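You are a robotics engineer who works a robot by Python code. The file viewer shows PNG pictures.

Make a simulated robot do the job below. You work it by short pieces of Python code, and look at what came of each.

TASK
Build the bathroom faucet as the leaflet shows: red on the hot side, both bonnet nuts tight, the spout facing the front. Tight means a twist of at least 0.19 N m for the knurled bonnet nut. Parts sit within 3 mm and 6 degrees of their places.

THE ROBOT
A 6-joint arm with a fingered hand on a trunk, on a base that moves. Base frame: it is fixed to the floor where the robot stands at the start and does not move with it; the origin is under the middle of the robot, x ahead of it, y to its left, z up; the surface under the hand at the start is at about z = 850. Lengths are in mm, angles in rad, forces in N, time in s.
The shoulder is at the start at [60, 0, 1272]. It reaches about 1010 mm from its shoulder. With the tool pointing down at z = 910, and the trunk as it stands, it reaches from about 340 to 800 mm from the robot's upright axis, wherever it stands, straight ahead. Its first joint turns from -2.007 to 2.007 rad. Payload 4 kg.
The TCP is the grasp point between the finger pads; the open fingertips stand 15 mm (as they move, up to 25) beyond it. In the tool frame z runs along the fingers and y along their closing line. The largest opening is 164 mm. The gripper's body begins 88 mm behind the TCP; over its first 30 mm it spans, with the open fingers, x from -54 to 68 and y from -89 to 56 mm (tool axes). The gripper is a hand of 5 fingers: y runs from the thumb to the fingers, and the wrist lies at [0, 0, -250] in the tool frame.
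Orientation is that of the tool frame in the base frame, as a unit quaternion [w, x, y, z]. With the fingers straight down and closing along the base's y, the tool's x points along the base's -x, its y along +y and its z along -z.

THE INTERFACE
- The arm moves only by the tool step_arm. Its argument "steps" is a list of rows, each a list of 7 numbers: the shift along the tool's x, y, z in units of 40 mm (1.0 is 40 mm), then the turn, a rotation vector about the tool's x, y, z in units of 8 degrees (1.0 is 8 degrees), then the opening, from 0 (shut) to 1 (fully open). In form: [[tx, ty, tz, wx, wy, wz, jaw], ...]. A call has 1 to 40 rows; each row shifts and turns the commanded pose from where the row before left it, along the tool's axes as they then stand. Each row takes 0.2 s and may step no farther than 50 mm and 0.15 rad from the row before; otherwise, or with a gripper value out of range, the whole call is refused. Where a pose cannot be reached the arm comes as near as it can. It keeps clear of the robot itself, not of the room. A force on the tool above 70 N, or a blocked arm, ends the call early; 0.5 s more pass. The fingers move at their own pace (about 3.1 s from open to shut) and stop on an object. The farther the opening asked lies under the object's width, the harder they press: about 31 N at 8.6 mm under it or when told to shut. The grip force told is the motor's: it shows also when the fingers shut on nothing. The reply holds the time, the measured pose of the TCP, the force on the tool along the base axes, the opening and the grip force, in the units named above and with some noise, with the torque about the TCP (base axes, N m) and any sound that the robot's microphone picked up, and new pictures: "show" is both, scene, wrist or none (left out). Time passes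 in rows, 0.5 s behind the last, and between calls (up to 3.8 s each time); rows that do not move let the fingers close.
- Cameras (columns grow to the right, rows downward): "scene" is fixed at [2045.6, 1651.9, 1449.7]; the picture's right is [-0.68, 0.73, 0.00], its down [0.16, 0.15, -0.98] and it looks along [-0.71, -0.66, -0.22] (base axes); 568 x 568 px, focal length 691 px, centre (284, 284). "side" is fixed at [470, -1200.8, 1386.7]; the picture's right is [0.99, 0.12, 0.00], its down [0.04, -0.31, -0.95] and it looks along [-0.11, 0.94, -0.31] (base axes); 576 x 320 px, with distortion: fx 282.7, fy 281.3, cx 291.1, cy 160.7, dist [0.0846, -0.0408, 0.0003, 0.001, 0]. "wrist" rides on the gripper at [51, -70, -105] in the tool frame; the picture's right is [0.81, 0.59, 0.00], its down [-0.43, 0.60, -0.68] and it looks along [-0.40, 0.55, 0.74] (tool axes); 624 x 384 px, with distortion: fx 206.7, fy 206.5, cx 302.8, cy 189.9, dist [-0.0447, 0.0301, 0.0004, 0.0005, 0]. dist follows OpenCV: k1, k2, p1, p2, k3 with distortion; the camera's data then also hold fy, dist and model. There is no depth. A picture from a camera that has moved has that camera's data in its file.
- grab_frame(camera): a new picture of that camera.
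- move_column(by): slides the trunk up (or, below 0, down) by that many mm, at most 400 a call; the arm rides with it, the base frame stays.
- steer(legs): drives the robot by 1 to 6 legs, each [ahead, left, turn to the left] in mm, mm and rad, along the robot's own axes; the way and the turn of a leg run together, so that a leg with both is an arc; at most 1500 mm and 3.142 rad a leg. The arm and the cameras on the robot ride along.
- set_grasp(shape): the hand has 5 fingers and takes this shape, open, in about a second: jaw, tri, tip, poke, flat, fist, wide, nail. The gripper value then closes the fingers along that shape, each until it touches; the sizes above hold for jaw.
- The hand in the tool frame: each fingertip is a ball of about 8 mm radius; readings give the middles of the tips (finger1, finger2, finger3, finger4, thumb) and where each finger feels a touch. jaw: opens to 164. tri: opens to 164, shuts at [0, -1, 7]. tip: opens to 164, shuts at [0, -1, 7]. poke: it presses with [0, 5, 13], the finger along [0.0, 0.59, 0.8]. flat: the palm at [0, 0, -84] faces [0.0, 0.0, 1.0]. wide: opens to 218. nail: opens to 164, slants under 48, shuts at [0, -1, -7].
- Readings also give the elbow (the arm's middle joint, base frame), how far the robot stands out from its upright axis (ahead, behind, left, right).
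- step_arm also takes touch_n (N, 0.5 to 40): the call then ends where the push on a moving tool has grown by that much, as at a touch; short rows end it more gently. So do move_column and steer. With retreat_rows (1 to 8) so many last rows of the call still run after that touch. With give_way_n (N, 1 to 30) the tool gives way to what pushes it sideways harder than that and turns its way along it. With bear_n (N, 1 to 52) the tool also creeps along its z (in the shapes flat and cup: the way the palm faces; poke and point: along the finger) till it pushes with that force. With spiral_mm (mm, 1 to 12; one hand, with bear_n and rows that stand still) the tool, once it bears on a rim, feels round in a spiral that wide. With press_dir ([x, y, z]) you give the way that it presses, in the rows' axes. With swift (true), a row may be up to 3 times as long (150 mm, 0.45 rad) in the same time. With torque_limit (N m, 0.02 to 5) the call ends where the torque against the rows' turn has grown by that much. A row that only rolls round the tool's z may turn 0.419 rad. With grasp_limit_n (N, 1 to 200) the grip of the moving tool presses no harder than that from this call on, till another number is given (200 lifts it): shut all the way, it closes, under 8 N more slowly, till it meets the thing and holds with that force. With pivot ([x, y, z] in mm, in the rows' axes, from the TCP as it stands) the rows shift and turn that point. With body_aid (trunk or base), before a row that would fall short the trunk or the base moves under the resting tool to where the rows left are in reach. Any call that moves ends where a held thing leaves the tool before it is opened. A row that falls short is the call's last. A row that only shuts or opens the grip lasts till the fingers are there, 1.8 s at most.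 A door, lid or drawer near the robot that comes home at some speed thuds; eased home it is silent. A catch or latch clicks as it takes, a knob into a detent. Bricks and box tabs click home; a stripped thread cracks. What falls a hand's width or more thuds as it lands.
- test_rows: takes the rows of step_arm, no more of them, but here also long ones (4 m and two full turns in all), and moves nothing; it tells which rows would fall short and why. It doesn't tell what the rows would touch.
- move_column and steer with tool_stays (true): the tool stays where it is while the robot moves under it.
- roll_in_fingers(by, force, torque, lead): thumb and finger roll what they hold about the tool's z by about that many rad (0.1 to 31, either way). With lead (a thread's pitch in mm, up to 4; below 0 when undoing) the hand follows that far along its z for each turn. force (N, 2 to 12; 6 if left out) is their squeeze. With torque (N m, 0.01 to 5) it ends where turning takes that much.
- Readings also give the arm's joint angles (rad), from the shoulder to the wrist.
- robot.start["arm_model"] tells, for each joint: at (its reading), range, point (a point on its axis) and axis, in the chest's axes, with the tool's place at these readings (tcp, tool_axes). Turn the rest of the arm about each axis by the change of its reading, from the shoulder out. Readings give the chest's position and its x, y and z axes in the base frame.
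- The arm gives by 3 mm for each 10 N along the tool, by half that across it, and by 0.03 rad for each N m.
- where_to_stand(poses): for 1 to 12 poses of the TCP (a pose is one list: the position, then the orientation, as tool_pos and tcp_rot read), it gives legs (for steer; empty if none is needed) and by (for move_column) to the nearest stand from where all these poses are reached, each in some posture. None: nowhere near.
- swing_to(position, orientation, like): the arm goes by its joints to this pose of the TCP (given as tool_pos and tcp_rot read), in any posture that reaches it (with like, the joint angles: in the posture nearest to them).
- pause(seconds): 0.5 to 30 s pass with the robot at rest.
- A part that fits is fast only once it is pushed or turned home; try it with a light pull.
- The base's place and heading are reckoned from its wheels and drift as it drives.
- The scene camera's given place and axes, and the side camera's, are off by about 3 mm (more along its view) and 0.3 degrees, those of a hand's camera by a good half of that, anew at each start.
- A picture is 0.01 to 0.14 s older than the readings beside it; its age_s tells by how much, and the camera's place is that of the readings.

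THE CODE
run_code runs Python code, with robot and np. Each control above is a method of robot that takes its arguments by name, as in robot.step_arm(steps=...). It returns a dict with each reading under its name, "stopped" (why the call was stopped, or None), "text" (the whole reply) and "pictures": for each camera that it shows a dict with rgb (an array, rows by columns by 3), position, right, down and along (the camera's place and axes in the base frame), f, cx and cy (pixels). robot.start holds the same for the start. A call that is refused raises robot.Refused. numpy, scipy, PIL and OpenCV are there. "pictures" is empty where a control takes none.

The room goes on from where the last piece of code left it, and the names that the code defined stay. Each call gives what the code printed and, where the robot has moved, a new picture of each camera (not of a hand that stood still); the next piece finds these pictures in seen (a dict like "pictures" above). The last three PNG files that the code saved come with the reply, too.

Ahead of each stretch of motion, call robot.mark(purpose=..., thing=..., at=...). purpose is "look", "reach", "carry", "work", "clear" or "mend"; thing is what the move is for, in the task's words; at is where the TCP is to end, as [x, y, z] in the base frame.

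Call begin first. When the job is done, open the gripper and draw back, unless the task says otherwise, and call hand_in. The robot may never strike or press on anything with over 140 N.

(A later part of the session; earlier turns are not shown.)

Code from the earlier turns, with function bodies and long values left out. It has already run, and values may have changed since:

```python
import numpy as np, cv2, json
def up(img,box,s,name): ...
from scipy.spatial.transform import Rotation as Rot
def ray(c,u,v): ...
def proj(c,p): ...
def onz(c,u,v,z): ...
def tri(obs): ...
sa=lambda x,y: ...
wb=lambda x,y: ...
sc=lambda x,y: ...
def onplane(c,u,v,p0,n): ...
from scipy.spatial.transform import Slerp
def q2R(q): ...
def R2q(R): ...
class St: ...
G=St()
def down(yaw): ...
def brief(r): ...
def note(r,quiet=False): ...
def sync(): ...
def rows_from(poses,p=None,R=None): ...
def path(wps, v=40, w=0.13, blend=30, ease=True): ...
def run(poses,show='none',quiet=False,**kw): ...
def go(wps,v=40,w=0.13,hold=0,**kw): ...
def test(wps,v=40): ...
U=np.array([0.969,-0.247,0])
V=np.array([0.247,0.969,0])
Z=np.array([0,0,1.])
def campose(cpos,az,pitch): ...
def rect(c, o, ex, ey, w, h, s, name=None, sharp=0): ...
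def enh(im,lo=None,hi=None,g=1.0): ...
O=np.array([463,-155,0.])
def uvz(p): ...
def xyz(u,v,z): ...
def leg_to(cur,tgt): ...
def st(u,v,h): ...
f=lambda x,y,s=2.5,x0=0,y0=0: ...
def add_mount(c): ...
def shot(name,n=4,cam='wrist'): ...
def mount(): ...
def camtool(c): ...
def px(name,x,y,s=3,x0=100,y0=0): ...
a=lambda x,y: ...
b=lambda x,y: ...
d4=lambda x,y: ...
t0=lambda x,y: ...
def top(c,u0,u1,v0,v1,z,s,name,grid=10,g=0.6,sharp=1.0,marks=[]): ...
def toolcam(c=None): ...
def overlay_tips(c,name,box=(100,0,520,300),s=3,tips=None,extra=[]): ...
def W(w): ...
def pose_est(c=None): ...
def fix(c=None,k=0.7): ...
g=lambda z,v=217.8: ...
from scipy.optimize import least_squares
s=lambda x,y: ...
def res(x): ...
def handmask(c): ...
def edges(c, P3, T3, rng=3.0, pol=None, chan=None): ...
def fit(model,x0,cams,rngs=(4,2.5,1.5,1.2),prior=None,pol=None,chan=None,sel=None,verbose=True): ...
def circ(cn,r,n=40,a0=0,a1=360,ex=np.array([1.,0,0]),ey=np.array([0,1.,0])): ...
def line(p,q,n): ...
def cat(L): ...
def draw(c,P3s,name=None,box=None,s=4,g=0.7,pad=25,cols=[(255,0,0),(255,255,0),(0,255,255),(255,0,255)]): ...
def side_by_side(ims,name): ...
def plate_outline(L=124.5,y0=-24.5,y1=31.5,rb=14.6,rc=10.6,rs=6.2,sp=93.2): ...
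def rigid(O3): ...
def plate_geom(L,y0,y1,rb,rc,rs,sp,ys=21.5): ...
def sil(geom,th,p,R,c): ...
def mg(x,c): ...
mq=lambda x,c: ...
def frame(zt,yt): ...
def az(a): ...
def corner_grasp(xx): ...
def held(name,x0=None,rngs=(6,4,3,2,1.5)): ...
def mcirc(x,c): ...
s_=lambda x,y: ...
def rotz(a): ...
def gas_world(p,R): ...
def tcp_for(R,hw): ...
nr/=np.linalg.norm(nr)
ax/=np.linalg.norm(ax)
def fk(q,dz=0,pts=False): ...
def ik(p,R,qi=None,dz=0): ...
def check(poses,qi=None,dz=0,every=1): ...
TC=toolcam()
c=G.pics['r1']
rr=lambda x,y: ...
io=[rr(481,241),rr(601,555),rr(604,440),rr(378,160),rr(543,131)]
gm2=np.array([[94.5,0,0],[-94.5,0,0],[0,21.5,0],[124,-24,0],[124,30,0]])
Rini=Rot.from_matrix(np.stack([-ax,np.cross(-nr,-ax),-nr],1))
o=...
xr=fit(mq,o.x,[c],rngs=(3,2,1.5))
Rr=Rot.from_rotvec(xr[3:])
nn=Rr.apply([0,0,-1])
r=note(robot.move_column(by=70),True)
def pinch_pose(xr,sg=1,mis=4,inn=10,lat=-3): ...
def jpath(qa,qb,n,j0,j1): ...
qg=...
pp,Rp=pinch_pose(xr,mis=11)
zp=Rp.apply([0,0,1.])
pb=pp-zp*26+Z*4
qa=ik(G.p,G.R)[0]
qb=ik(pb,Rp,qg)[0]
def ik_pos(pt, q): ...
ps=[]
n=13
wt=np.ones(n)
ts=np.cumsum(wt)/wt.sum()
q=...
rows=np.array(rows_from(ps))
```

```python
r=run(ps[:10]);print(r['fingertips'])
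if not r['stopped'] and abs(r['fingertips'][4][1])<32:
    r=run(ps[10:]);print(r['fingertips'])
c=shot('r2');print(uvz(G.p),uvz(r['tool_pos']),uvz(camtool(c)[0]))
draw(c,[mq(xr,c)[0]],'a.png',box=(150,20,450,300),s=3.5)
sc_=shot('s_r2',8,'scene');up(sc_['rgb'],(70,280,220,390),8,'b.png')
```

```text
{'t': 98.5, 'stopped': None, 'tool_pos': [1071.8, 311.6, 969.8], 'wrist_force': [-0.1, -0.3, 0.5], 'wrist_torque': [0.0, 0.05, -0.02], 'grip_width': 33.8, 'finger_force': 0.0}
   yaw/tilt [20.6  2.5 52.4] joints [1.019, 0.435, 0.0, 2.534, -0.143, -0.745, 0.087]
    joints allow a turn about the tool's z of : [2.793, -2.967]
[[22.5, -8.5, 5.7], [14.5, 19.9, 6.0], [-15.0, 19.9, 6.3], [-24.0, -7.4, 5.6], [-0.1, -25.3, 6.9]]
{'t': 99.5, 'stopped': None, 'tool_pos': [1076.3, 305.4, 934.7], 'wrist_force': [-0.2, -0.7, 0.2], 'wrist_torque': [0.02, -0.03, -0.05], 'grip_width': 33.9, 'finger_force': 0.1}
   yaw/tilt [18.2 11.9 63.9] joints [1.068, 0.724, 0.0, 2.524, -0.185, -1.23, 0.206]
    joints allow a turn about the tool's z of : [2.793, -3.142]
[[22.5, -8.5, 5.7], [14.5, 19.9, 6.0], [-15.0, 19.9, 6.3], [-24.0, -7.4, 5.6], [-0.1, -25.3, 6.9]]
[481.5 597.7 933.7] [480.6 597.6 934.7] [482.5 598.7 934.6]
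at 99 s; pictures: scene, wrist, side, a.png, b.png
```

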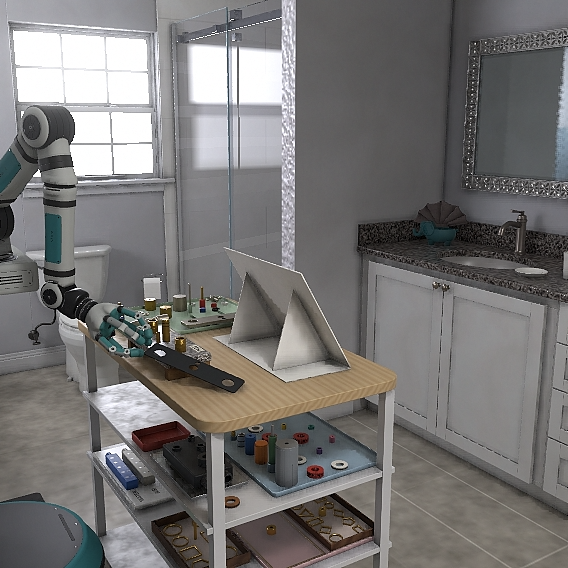

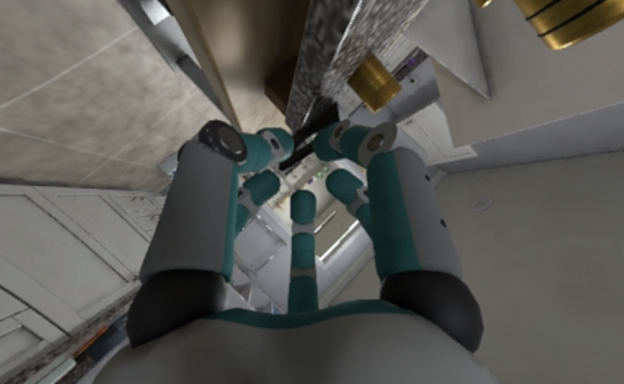

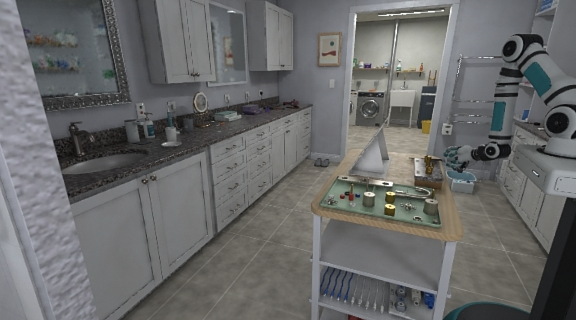

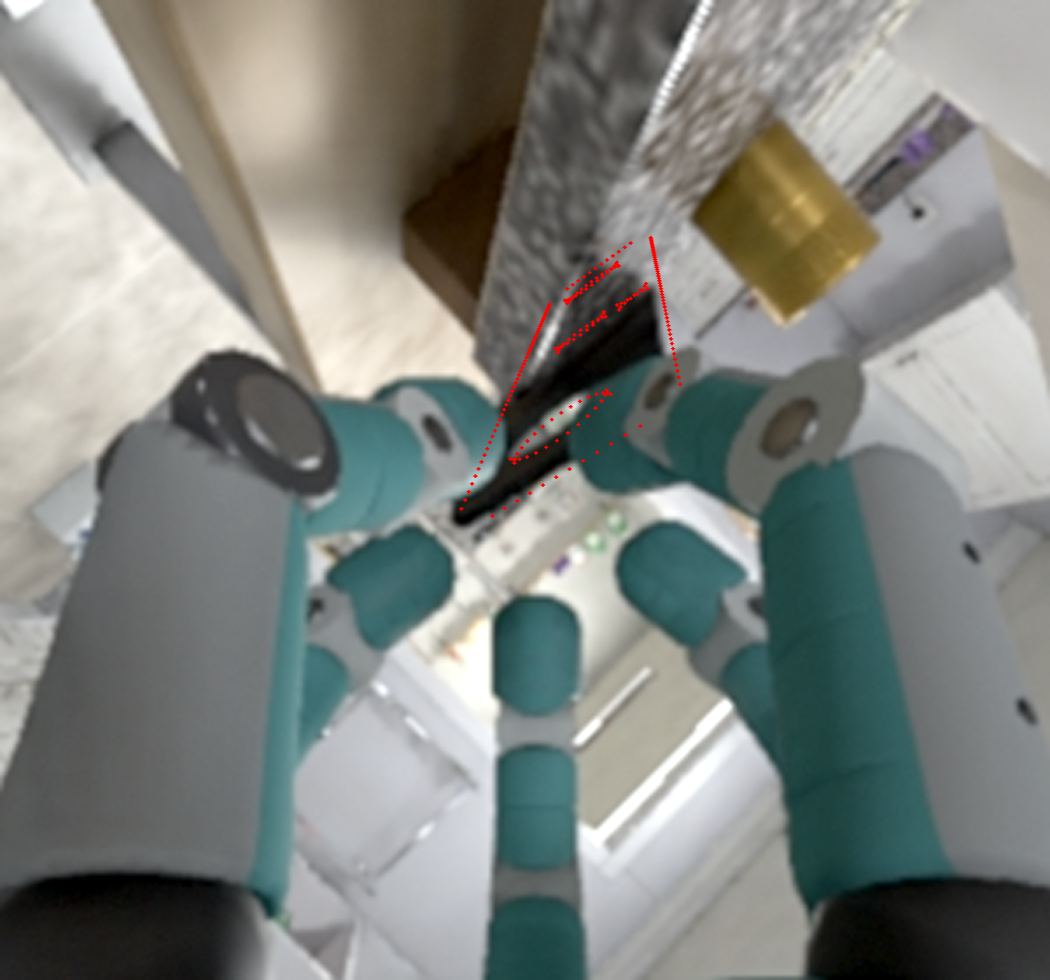

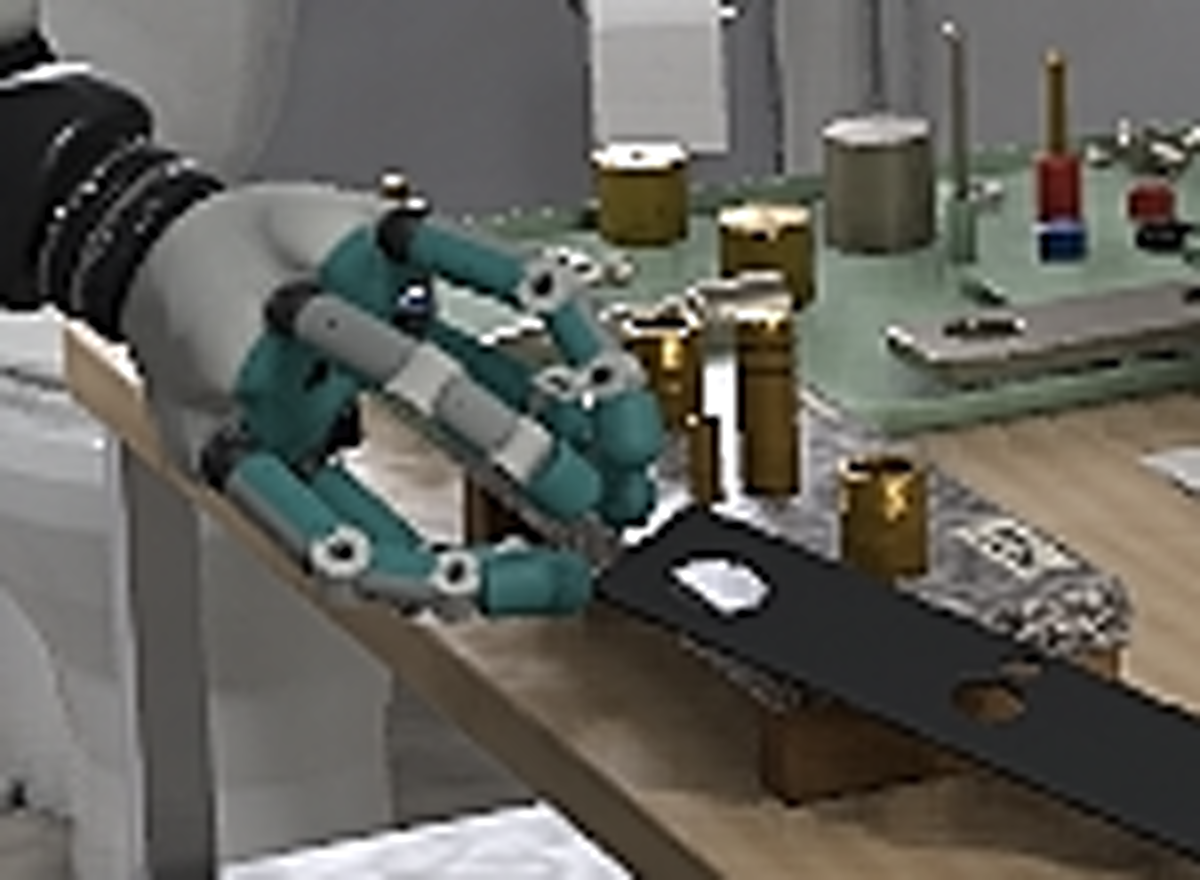

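```python
fix(c,0.6)
axr=Rr.apply([-1.,0,0])
ps=[(pp-axr*23+Z*2,Rp,W(34)),(pp-axr*15,Rp,W(34)),(pp-axr*7,Rp,W(34)),(pp,Rp,W(34))]
print(robot.test_rows(steps=rows_from(ps))['text'][:200])
r=run(ps,touch_n=4);print(r['fingertips'])
if not r['stopped']:
    r=run([(pp,Rp,0)]*2,grasp_limit_n=200);print(r['fingertips'])
c=shot('r3');up(enh(c['rgbf'],g=0.6),(180,40,430,260),4,'a.png')
sc_=shot('s_r3',8,'scene');up(sc_['rgb'],(100,300,250,410),8,'b.png')
```

```text
every row is in reach
fingertips at the last pose, as now bent (base frame): [[1043.0, 321.0, 914.0], [1052.0, 338.0, 937.0], [1079.0, 346.0, 931.0], [1087.0, 336.0, 905.0], [1064.0, 321.0, 894.0]]
{'t': 101.2, 'stopped': None, 'tool_pos': [1068.6, 328.0, 919.3], 'wrist_force': [-0.1, 0.3, 0.0], 'wrist_torque': [0.01, 0.03, 0.0], 'grip_width': 33.9, 'finger_force': 0.0}
   yaw/tilt [18.2 11.6 63.8] joints [1.051, 0.782, 0.0, 2.442, -0.169, -1.206, 0.211]
    joints allow a turn about the tool's z of : [2.793, -3.142]
[[22.5, -8.5, 5.7], [14.5, 19.9, 6.0], [-15.0, 19.9, 6.3], [-24.0, -7.4, 5.6], [-0.1, -25.3, 6.9]]
{'t': 103.5, 'stopped': None, 'tool_pos': [1068.5, 328.0, 919.3], 'wrist_force': [-0.7, 0.2, 0.0], 'wrist_torque': [0.0, 0.0, -0.02], 'grip_width': 4.4, 'finger_force': 30.9}
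   yaw/tilt [18.2 11.6 63.8] joints [1.051, 0.782, 0.0, 2.442, -0.169, -1.206, 0.211]
    mean force : [0.18, -0.04, 0.02]
    touch : [None, [4.8, 7.7, 4.2], [-5.0, 7.3, 5.5], None, None]
    joints allow a turn about the tool's z of : [2.793, -3.142]
[[8.2, -0.6, 7.8], [5.8, 10.3, 3.4], [-6.8, 11.2, 4.2], [-7.8, -1.3, 7.2], [0.3, -4.2, 3.0]]
at 104 s; pictures: scene, wrist, side, a.png, b.png
```

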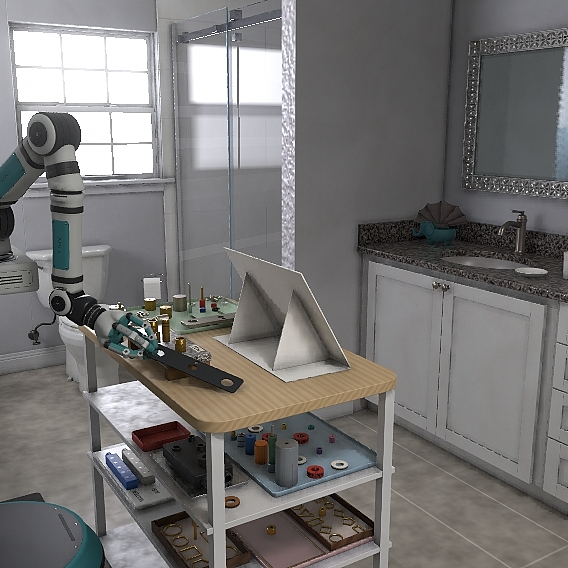

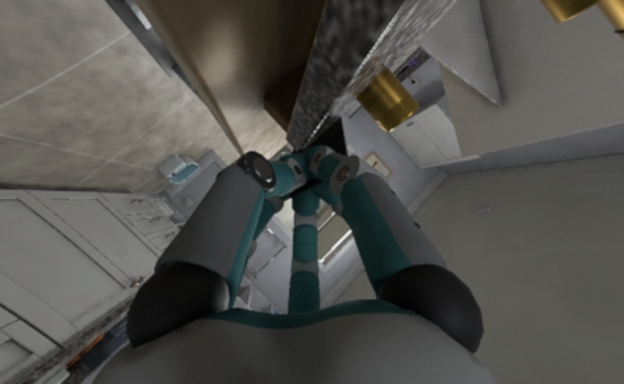

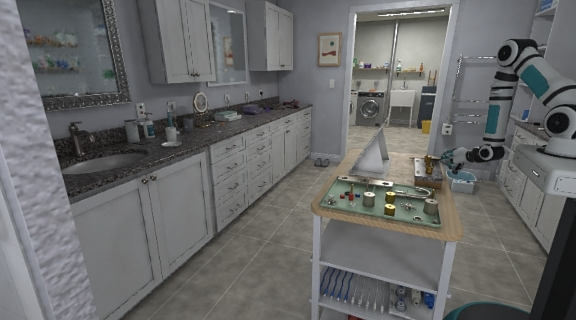

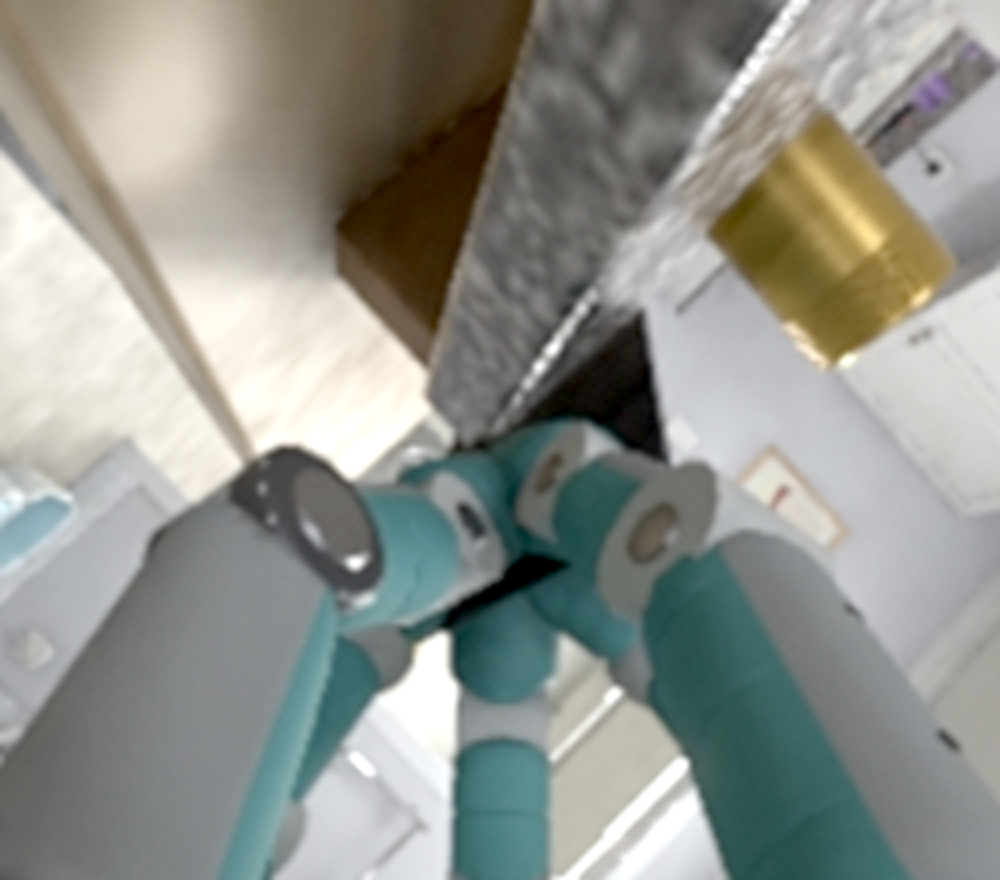

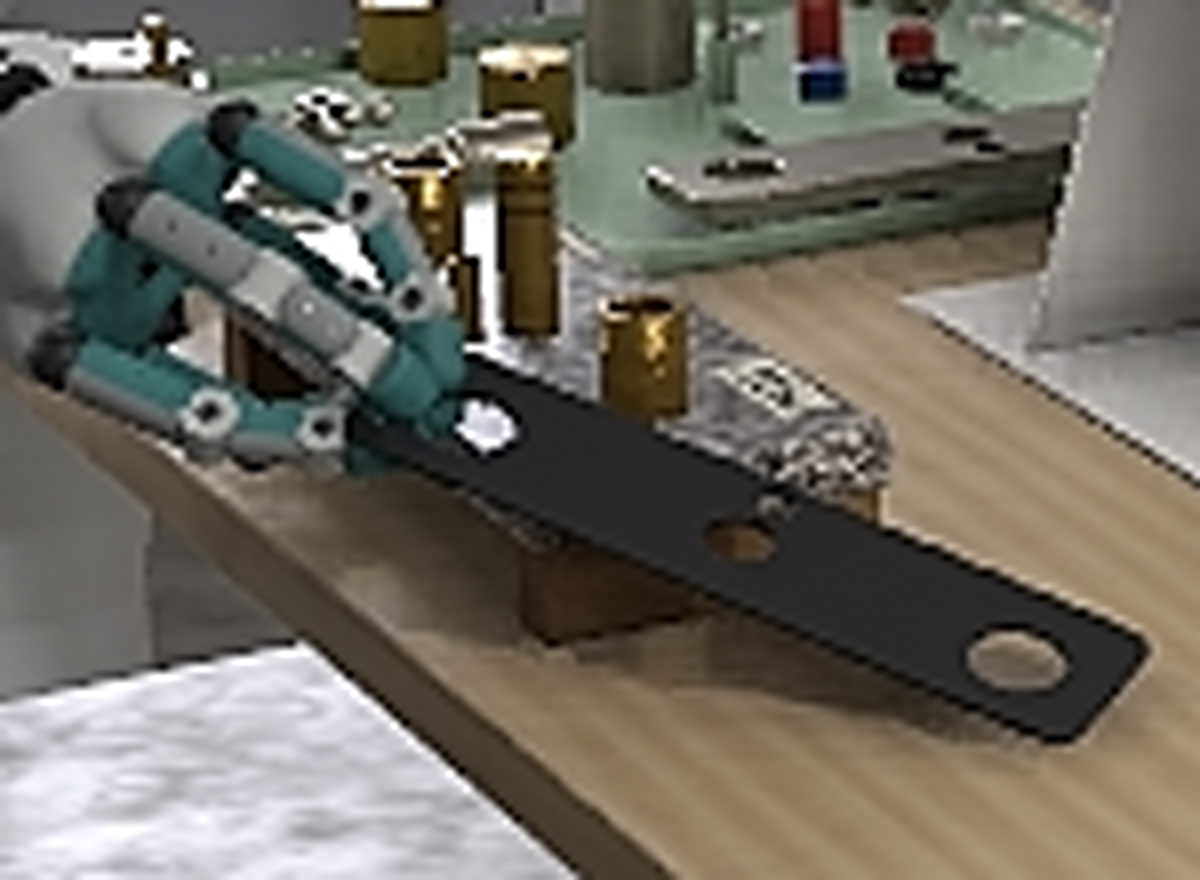

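```python
_,Rp2=pinch_pose(xr,mis=-1)
p_up=pp+Z*58+az(125)*8
ps=path([(p_up,Rp2,0)],v=12,w=0.05);check(ps,G.last['joint angles'])
r=run(ps);print(r['fingertips'])
c=shot('r4');up(enh(c['rgbf'],g=0.6),(180,20,430,240),4,'a.png')
sc_=shot('s_r4',8,'scene');up(sc_['rgb'],(100,290,250,400),8,'b.png')
```

```text
[466.6 616.8 924.2] [ 1.04  0.78  0.    2.45 -0.15 -1.23  0.21] 0.0 0.12
[465.7 618.1 935.8] [ 1.04  0.78  0.    2.46 -0.14 -1.28  0.21] 0.0 0.11
[464.8 619.5 947.4] [ 1.03  0.77  0.    2.47 -0.12 -1.32  0.2 ] 0.0 0.09
[463.8 620.8 959. ] [ 1.02  0.76  0.    2.47 -0.11 -1.36  0.2 ] 0.0 0.05
[462.9 622.1 970.6] [ 1.01  0.76  0.    2.48 -0.09 -1.4   0.2 ] 0.0 0.01
[462.5 622.7 976.4] [ 1.01  0.75  0.    2.48 -0.08 -1.42  0.2 ] 0.0 -0.01
{'t': 105.6, 'stopped': None, 'tool_pos': [1064.4, 334.6, 976.8], 'wrist_force': [0.2, 0.0, -0.6], 'wrist_torque': [-0.08, 0.02, 0.01], 'grip_width': 4.4, 'finger_force': 31.1}
   yaw/tilt [18.1 11.6 75.2] joints [1.012, 0.737, 0.0, 2.487, -0.089, -1.401, 0.204]
    touch : [[23.0, 1.7, -5.4], [4.3, 8.0, 4.4], [-5.7, 7.9, 4.8], None, None]
    joints allow a turn about the tool's z of : [2.793, -3.142]
[[8.2, -0.6, 7.8], [5.6, 11.9, 3.7], [-6.8, 11.2, 4.2], [-7.8, -1.3, 7.2], [0.3, -4.2, 3.0]]
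at 106 s; pictures: scene, wrist, side, a.png, b.png
```

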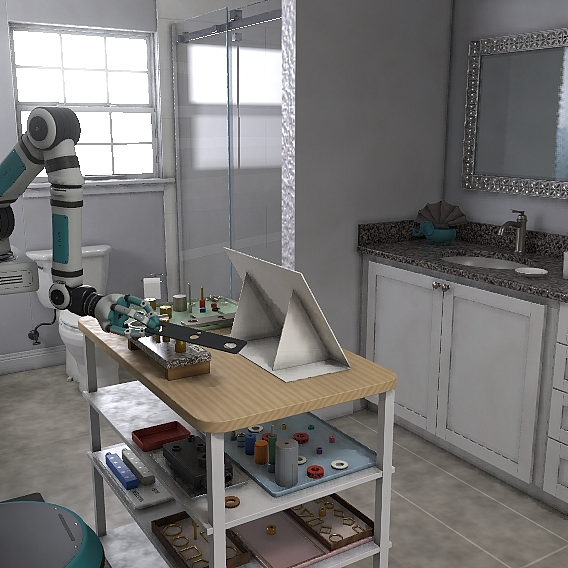

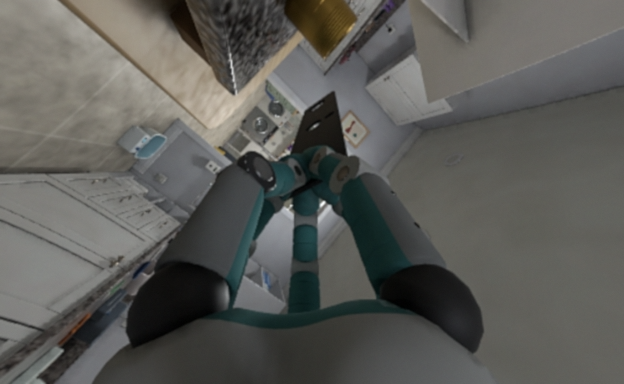

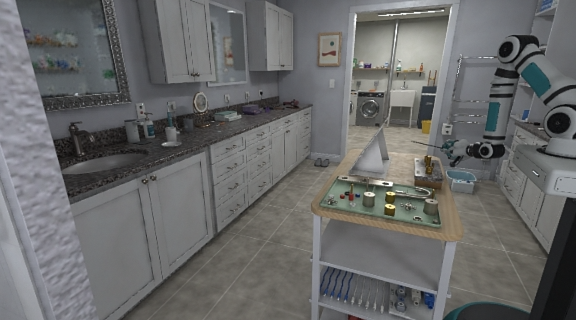

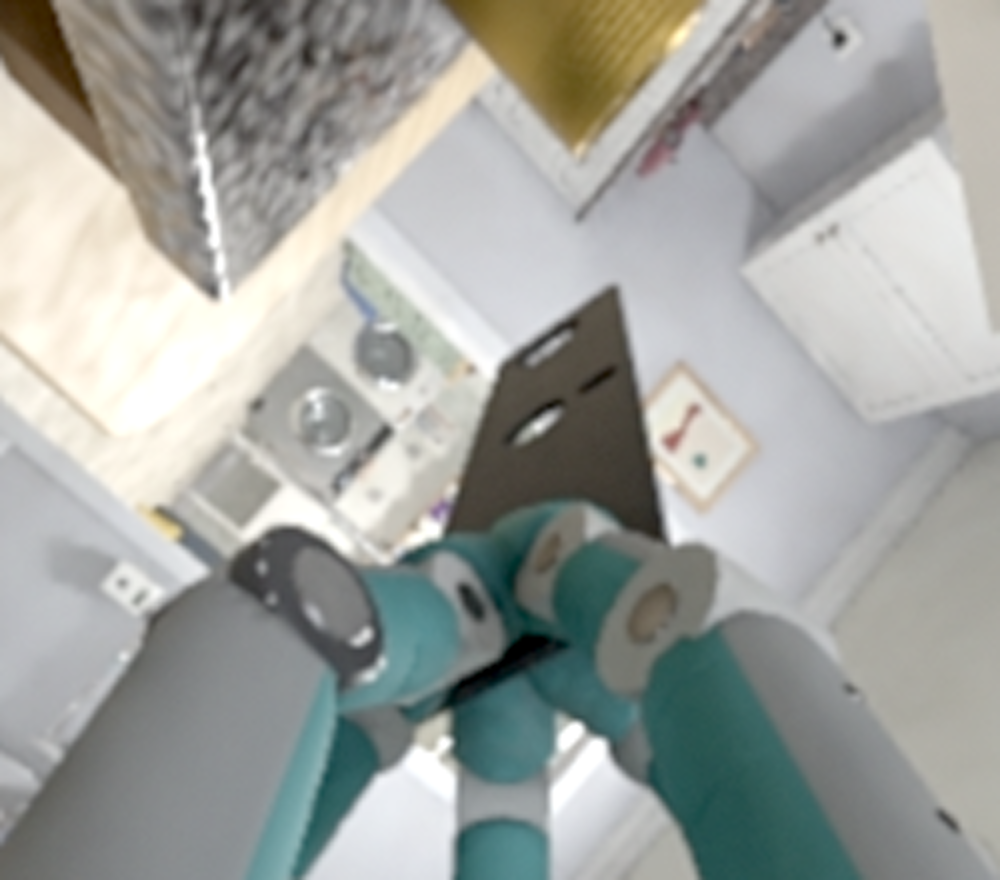

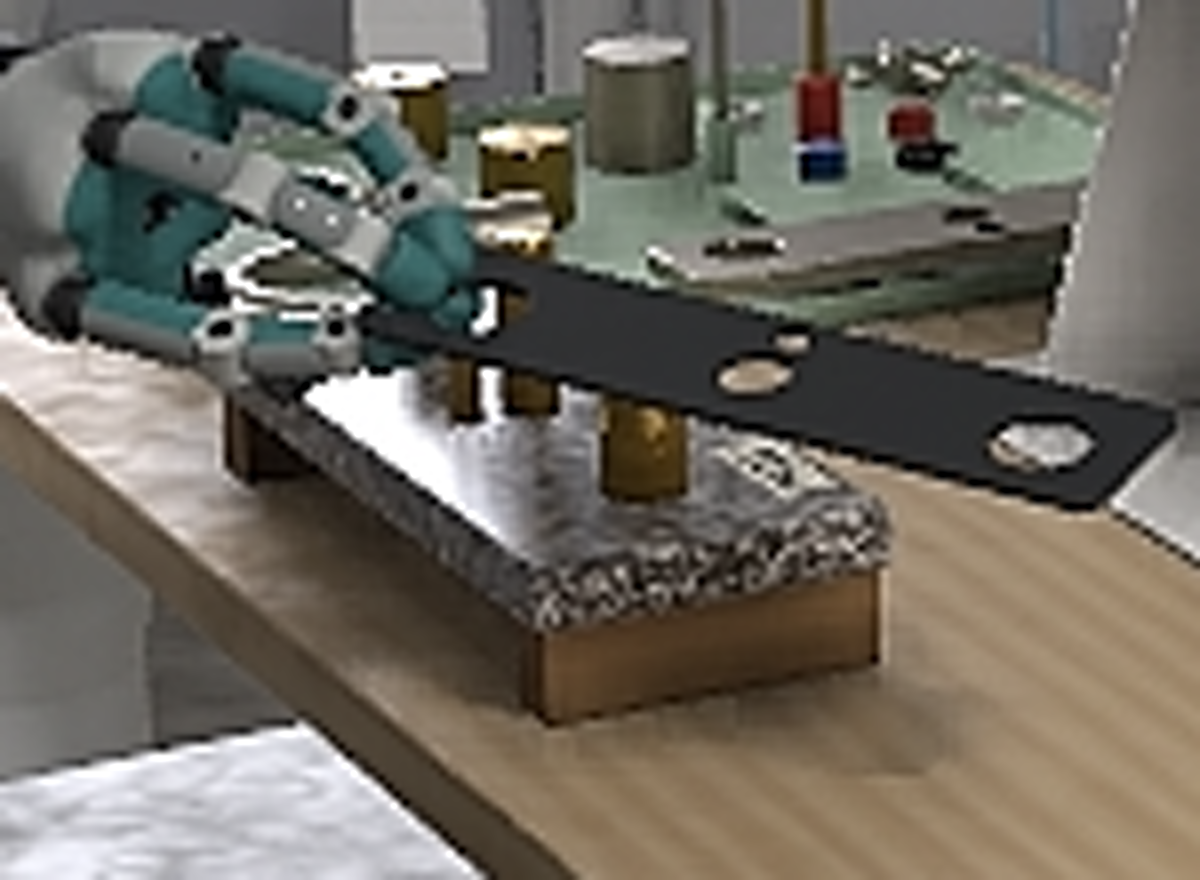

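```python
cc=toolcam(G.pics['r4'])
x0_=np.r_[Rp.inv().apply(xr[:3]-pp),(Rp.inv()*Rr).as_rotvec()]
e=lambda x,y:(180+(x+.5)/4-.5,20+(y+.5)/4-.5)
io=[e(547,343),e(535,424),e(597,380),e(615,288)];gm3=np.array([[-94.5,0,1],[0,0,1],[0,21.5,1],[-124,30.5,1],])
o=least_squares(lambda x:np.r_[(proj(cc,x[:3]+Rot.from_rotvec(x[3:]).apply(gm3))-np.array(io)).ravel(),0.3*((x[:3]+Rot.from_rotvec(x[3:]).apply([115,-3,1.1]))-[0,4.5,6.5]),10*(x[3:]-x0_[3:])],x0_)
xp=o.x;Rt=Rot.from_rotvec(xp[3:]);print([(xp[:3]+Rt.apply(t)).round(1) for t in ([125,0,0],[-125,0,0])],Rt.apply([0,0,1]).round(2))
p1=G.p.copy();R1=G.R
n=11;wt=np.ones(n);wt[0]=wt[-1]=0.5;ts=np.cumsum(wt)/wt.sum()
_,Rp3=pinch_pose(xr,mis=1)
sl=Slerp([0,1],Rot.concatenate([R1,Rp3]))
ps=[(p1,Rp3,0)]+[(p1,Rp3*rotz(-180*t),0) for t in ts]
check(ps[::3]+ps[-1:],G.last['joint angles'])
r=run(ps);print(r['fingertips'])
c=shot('r5');up(enh(c['rgbf'],g=0.6),(180,20,430,240),4,'a.png')
sc_=shot('s_r5',8,'scene');up(sc_['rgb'],(100,290,250,400),8,'b.png')
```

```text
[array([-0.1,  3.4, -3.8]), array([ -2.1,  44.5, 242.8])] [ 0.02 -0.99  0.16]
[462.5 622.7 976.4] [ 1.02  0.72  0.    2.49 -0.09 -1.36  0.2 ] 0.0 0.05
[462.5 622.7 976.4] [ 1.02  0.72  0.    2.49 -0.09 -1.36 -0.58] 0.0 0.05
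[462.5 622.7 976.4] [ 1.02  0.72  0.    2.49 -0.09 -1.36 -1.52] 0.0 0.05
[462.5 622.7 976.4] [ 1.02  0.72  0.    2.49 -0.09 -1.36 -2.47] 0.0 0.05
[462.5 622.7 976.4] [ 1.02  0.72  0.    2.49 -0.09 -1.36 -2.94] 0.0 0.05
{'t': 108.4, 'stopped': None, 'tool_pos': [1063.7, 336.2, 976.9], 'wrist_force': [-0.6, -1.2, -0.3], 'wrist_torque': [-0.07, -0.01, -0.01], 'grip_width': 4.4, 'finger_force': 31.0}
   yaw/tilt [-162.1  -11.5  -73.9] joints [1.018, 0.717, 0.0, 2.491, -0.093, -1.363, -2.939]
    touch : [None, [4.4, 7.8, 5.4], [-5.6, 8.6, 5.6], None, None]
    joints allow a turn about the tool's z of : [5.934, 0.0]
[[8.2, -0.6, 7.8], [5.6, 11.2, 3.8], [-6.8, 11.2, 4.2], [-7.8, -1.3, 7.2], [0.3, -4.2, 3.0]]
at 108 s; pictures: scene, wrist, side, a.png, b.png
```

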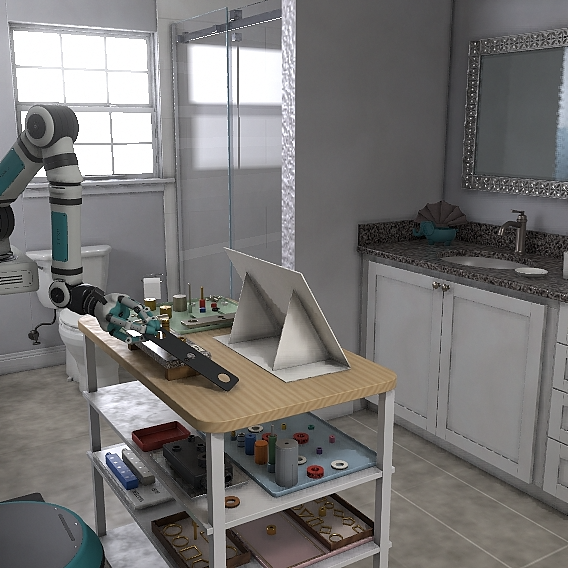

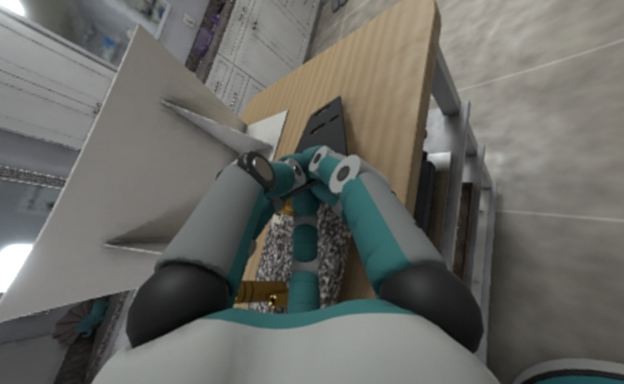

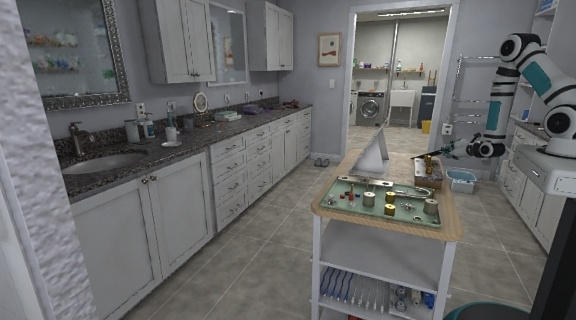

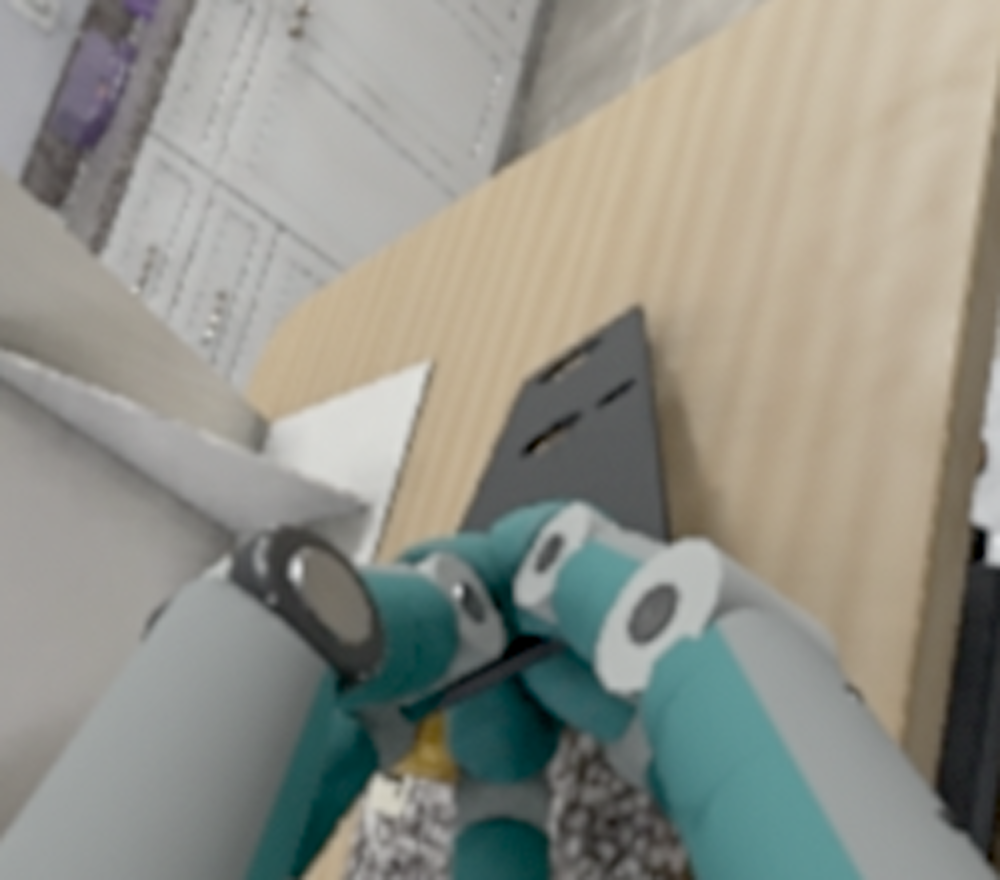

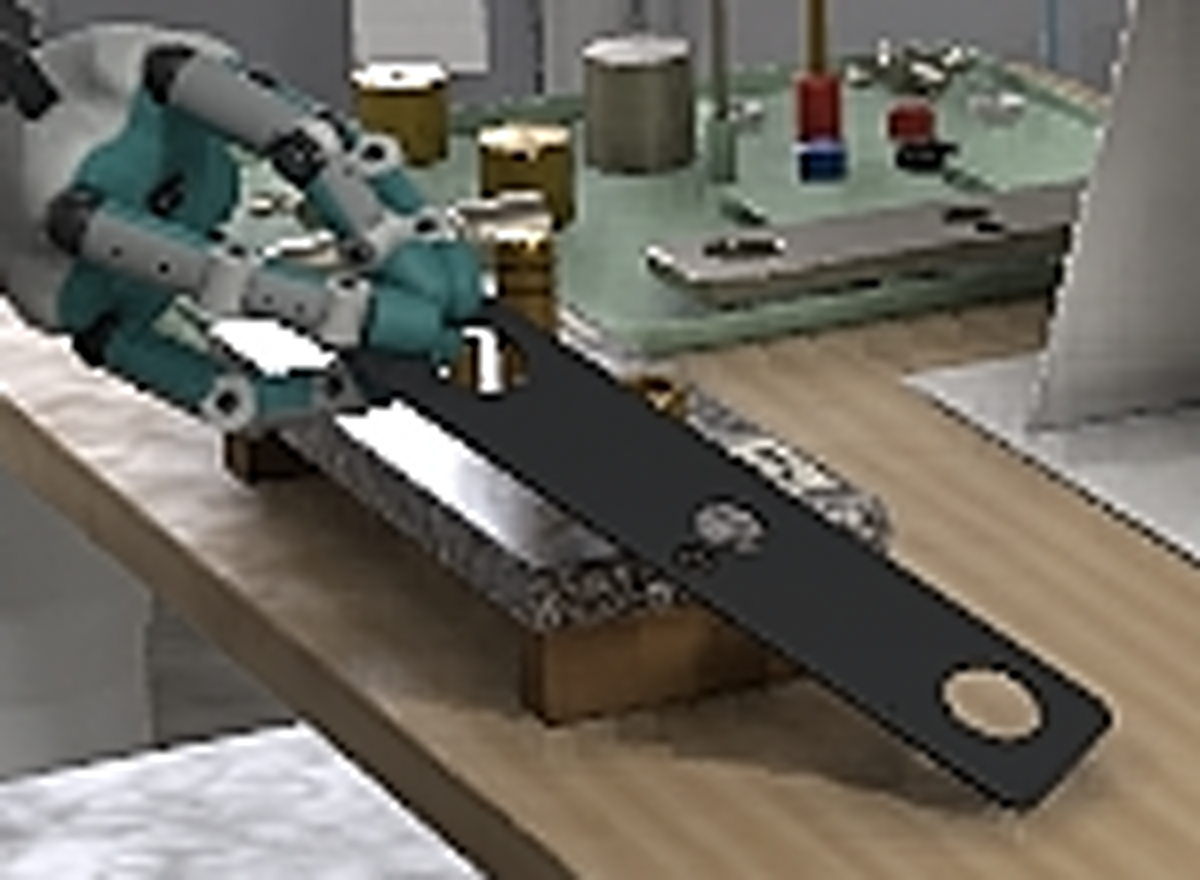

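```python
FT=np.array([[10,50,-35,22,-13],[17,52,-36,27.5,-14],[25.5,59,-42,36.3,-13.5],[40,66,-45,49,-16],[49,70,-46,56,-17],[90,73,-48,85,-18]],float)
FA=np.radians([-18,54,126,198,-90])
def hand_pts(r_,which=(0,1,2,3,4),spare=None):
    k=[np.interp(r_,FT[:,0],FT[:,i]) for i in range(1,5)];out=[]
    for f_ in which:
        d=np.array([np.cos(FA[f_]),np.sin(FA[f_]),0]);ch=[(r_,6.5,8.3),(k[2],k[3],9.5),(k[0],k[1],11.5),(45,-88,11)]
        for a_,b_ in zip(ch[:-1],ch[1:]):
            for t in np.linspace(0,1,7)[:-1]:
                q_=np.array(a_)*(1-t)+np.array(b_)*t;out.append(np.r_[d*q_[0]+[0,0,q_[1]],q_[2],f_])
    return np.array(out)
def box_d(P_,lo,hi): 
    return np.linalg.norm(np.maximum(np.maximum(np.array(lo)-P_,P_-np.array(hi)),0),axis=1)
def to_uv(P_): P_=np.atleast_2d(P_)-O;return np.stack([P_@U,P_@V,P_[:,2]],1)
def clear_box(p,R,r_,lo,hi):
    h=hand_pts(r_);return (box_d(to_uv(p+R.apply(h[:,:3])),lo,hi)-h[:,3]).min().round(1)
nr=Z+0.30*V;nr/=np.linalg.norm(nr)
for a_,u_,mis in((125,460,4),(120,466,4),(118,467,4),(118,467,8),(118,470,6)):
    ax=az(a_);ax=ax-Z*(ax@nr)/nr[2];ax/=np.linalg.norm(ax)
    Rd=frame(ax*np.cos(np.radians(mis))-nr*np.sin(np.radians(mis)),-nr)
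    pc=xyz(u_,622,903+0.30*(671-622)+1.5);pd=pc-Rd.apply([0,4.5,6.5])
    print(a_,u_,mis,[clear_box(pd,Rd,r_,[322,372,880],[443,671,903]) for r_ in(12,23)],ik(pd,Rd,G.last['joint angles'])[::2],ik(pd-ax*24,Rd,G.last['joint angles'])[2])
```

```text
125 460 4 [np.float64(5.4), np.float64(-0.2)] (array([ 1.01209816,  0.87822923,  0.        ,  2.42088184, -0.09045293,
       -1.41843974, -2.98885382]), -0.004719742030660612) -0.055299563210899016
120 466 4 [np.float64(6.9), np.float64(4.3)] (array([ 0.95084664,  0.86727661,  0.        ,  2.43276683,  0.05398056,
       -1.40644074, -2.98661741]), 0.007279262169975542) -0.04267883805582895
118 467 4 [np.float64(6.1), np.float64(5.0)] (array([ 0.9220998 ,  0.86300934,  0.        ,  2.43350167,  0.11575276,
       -1.39727171, -2.98574018]), 0.016229823852192737) -0.03209796504053464
118 467 8 [np.float64(7.3), np.float64(5.5)] (array([ 0.93377641,  0.80331951,  0.        ,  2.44711097,  0.09468225,
       -1.28261939, -2.98977398]), 0.01219601579616958) 0.018414137563207422
118 470 6 [np.float64(9.6), np.float64(8.1)] (array([ 0.93701361,  0.83317025,  0.        ,  2.44520111,  0.0963473 ,
       -1.34497263, -2.98881524]), 0.013154763582939655) 0.019851482699587475
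at 108 s; pictures: none, as the robot has not moved
```

```python
fix(G.pics['r5'],0.5)
ax=az(119);ax=ax-Z*(ax@nr)/nr[2];ax/=np.linalg.norm(ax)
mk=lambda mis:frame(ax*np.cos(np.radians(mis))-nr*np.sin(np.radians(mis)),-nr)
pc=xyz(468,622,903+0.30*(671-622)+2.5);far=pc+ax*240
def at_h(h,mis):
    Rm=mk(mis);d=np.sqrt(240**2-(h-far[2])**2);q_=far-az(119)*d;q_[2]=h;return (q_-Rm.apply([0,4.5,6.5]),Rm,0)
wps=[at_h(978,1)+(14,),at_h(962,1)+(10,),at_h(942,4)+(10,),at_h(pc[2],7)+(8,)]
ps=path(wps,w=0.06);check(ps,G.last['joint angles'])
print(robot.test_rows(steps=rows_from(ps))['text'][:200])
```

```text
[461.5 627.  978.4] [ 1.    0.72  0.    2.48 -0.05 -1.35 -2.95] 0.0 0.05
[460.2 634.6 982.1] [ 0.96  0.7   0.    2.47  0.04 -1.33 -2.98] 0.0 0.02
[460.6 636.6 979.8] [ 0.94  0.71  0.    2.46  0.09 -1.33 -3.  ] 0.0 0.0
[462.8 632.7 971.2] [ 0.94  0.74  0.    2.46  0.09 -1.36 -3.  ] 0.0 0.01
[464.7 629.2 962.5] [ 0.94  0.76  0.    2.46  0.09 -1.36 -2.99] 0.0 0.01
[466.5 626.  953.5] [ 0.94  0.78  0.    2.46  0.08 -1.35 -2.99] 0.0 0.01
[468.  623.4 945.2] [ 0.94  0.79  0.    2.46  0.08 -1.34 -2.99] 0.0 0.01
[469.1 621.4 937.8] [ 0.95  0.8   0.    2.45  0.07 -1.33 -2.99] 0.0 0.01
[470.2 619.5 930.4] [ 0.95  0.81  0.    2.45  0.07 -1.32 -2.99] 0.0 0.01
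[470.8 618.5 926.7] [ 0.95  0.82  0.    2.45  0.06 -1.32 -2.99] 0.0 0.01
every row is in reach
fingertips at the last pose, as now bent (base frame): [[1077.0, 337.0, 924.0], [1076.0, 329.0, 915.0], [1064.0, 326.0, 917.0], [1062.0, 333.0, 927.0], [1070.0, 333.0, 930.0]]
at 108 s; pictures: scene, wrist, side
```

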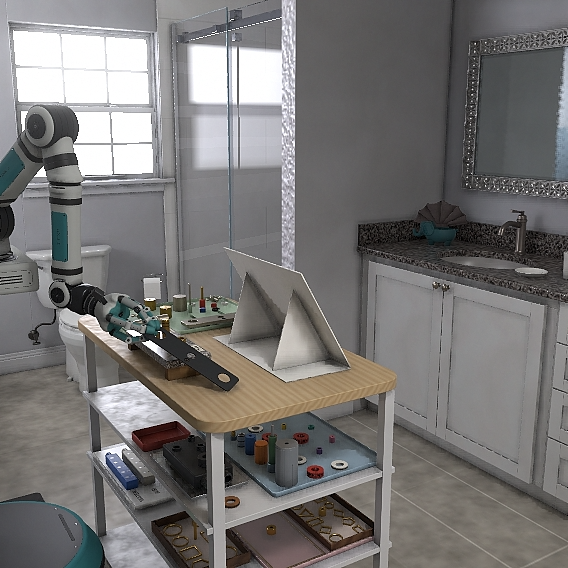

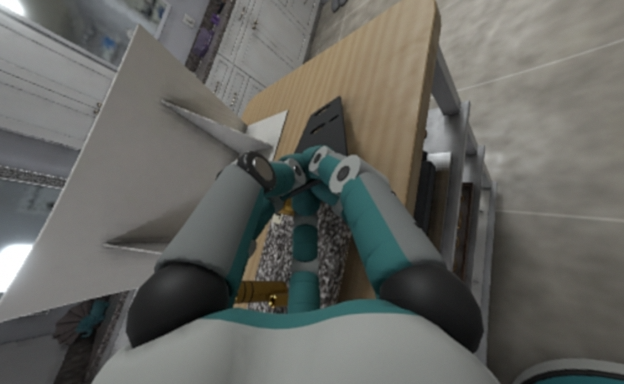

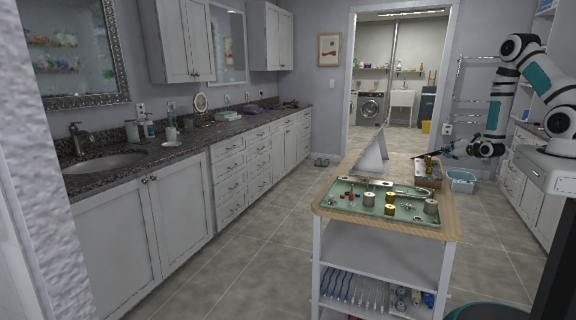

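```python
ps=[(p_,R_*rotz(2),0) for p_,R_,_ in ps]
r=run(ps,touch_n=5);print(r['fingertips'])
sc_=shot('s_r6',8,'scene');up(sc_['rgb'],(100,300,250,410),8,'b.png')
```

```text
{'t': 111.9, 'stopped': None, 'tool_pos': [1072.1, 327.5, 927.8], 'wrist_force': [-0.5, 0.1, 1.2], 'wrist_torque': [0.2, 0.06, 0.04], 'grip_width': 4.3, 'finger_force': 30.5}
   yaw/tilt [-168.1   -9.3  -68.5] joints [0.951, 0.817, 0.0, 2.452, 0.066, -1.328, -2.955]
    touch : [None, [5.2, 8.4, 3.6], [-4.1, 8.9, 3.7], None, None]
    joints allow a turn about the tool's z of : [5.934, 0.0]
[[8.2, -0.6, 7.8], [5.6, 11.7, 4.7], [-4.8, 12.2, 4.9], [-7.8, -1.3, 7.2], [0.3, -4.2, 3.0]]
at 112 s; pictures: scene, wrist, side, b.png
```

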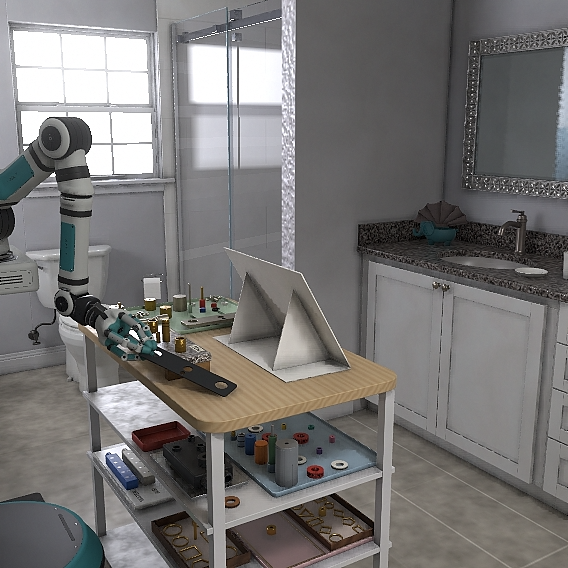

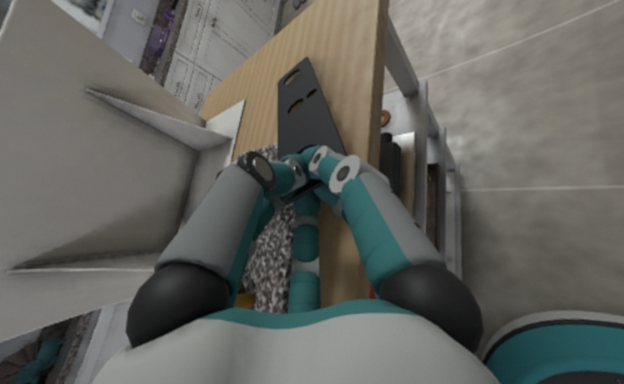

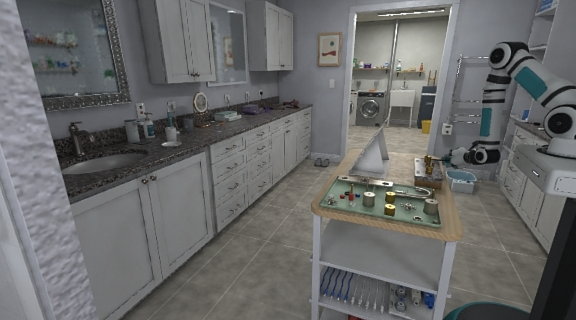

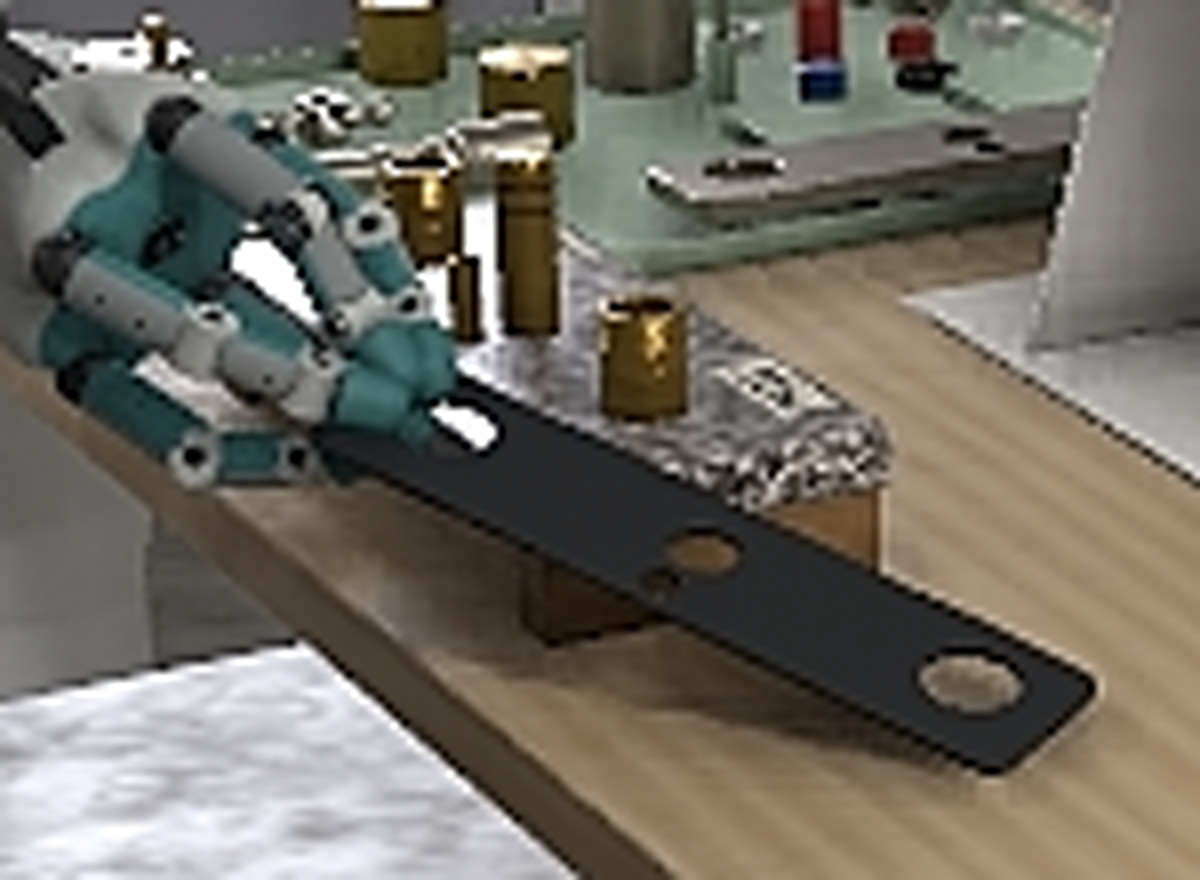

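```python
c=shot('r6')
Rini=Rot.from_matrix(np.stack([-ax,np.cross(nr,-ax),nr],1));print(uvz(O+Rini.apply([0,1,0])))
x0_=np.r_[pc+ax*115+Rini.apply([0,3,1.]),Rini.as_rotvec()]
xr2=fit(mq,x0_,[c],rngs=(8,5,3,2,1.5),prior=lambda x:0.3*((x[:3]+Rot.from_rotvec(x[3:]).apply([115,-3,-1.1]))-pc),sel=lambda c,P3,pt:pt[:,1]<145)
R_=Rot.from_rotvec(xr2[3:]);nn=R_.apply([0,0,1]);print([uvz(xr2[:3]+R_.apply(t)) for t in ([125,0,0],[0,3,0],[-125,0,0],[-125,31.6,0])],nn@U,nn@V)
draw(c,[mq(xr2,c)[0]],'a.png',s=5)
```

```text
[ 0.9  0.4 -0.1]
fit n [154] rms px 0.33
[array([472.1, 614.2, 924.5]), array([412.7, 718.7, 890.2]), array([348.1, 820.4, 856.9]), array([375.6, 835.3, 851.9])] 0.003738932542008038 0.31332671194267203
at 112 s; pictures: a.png
```

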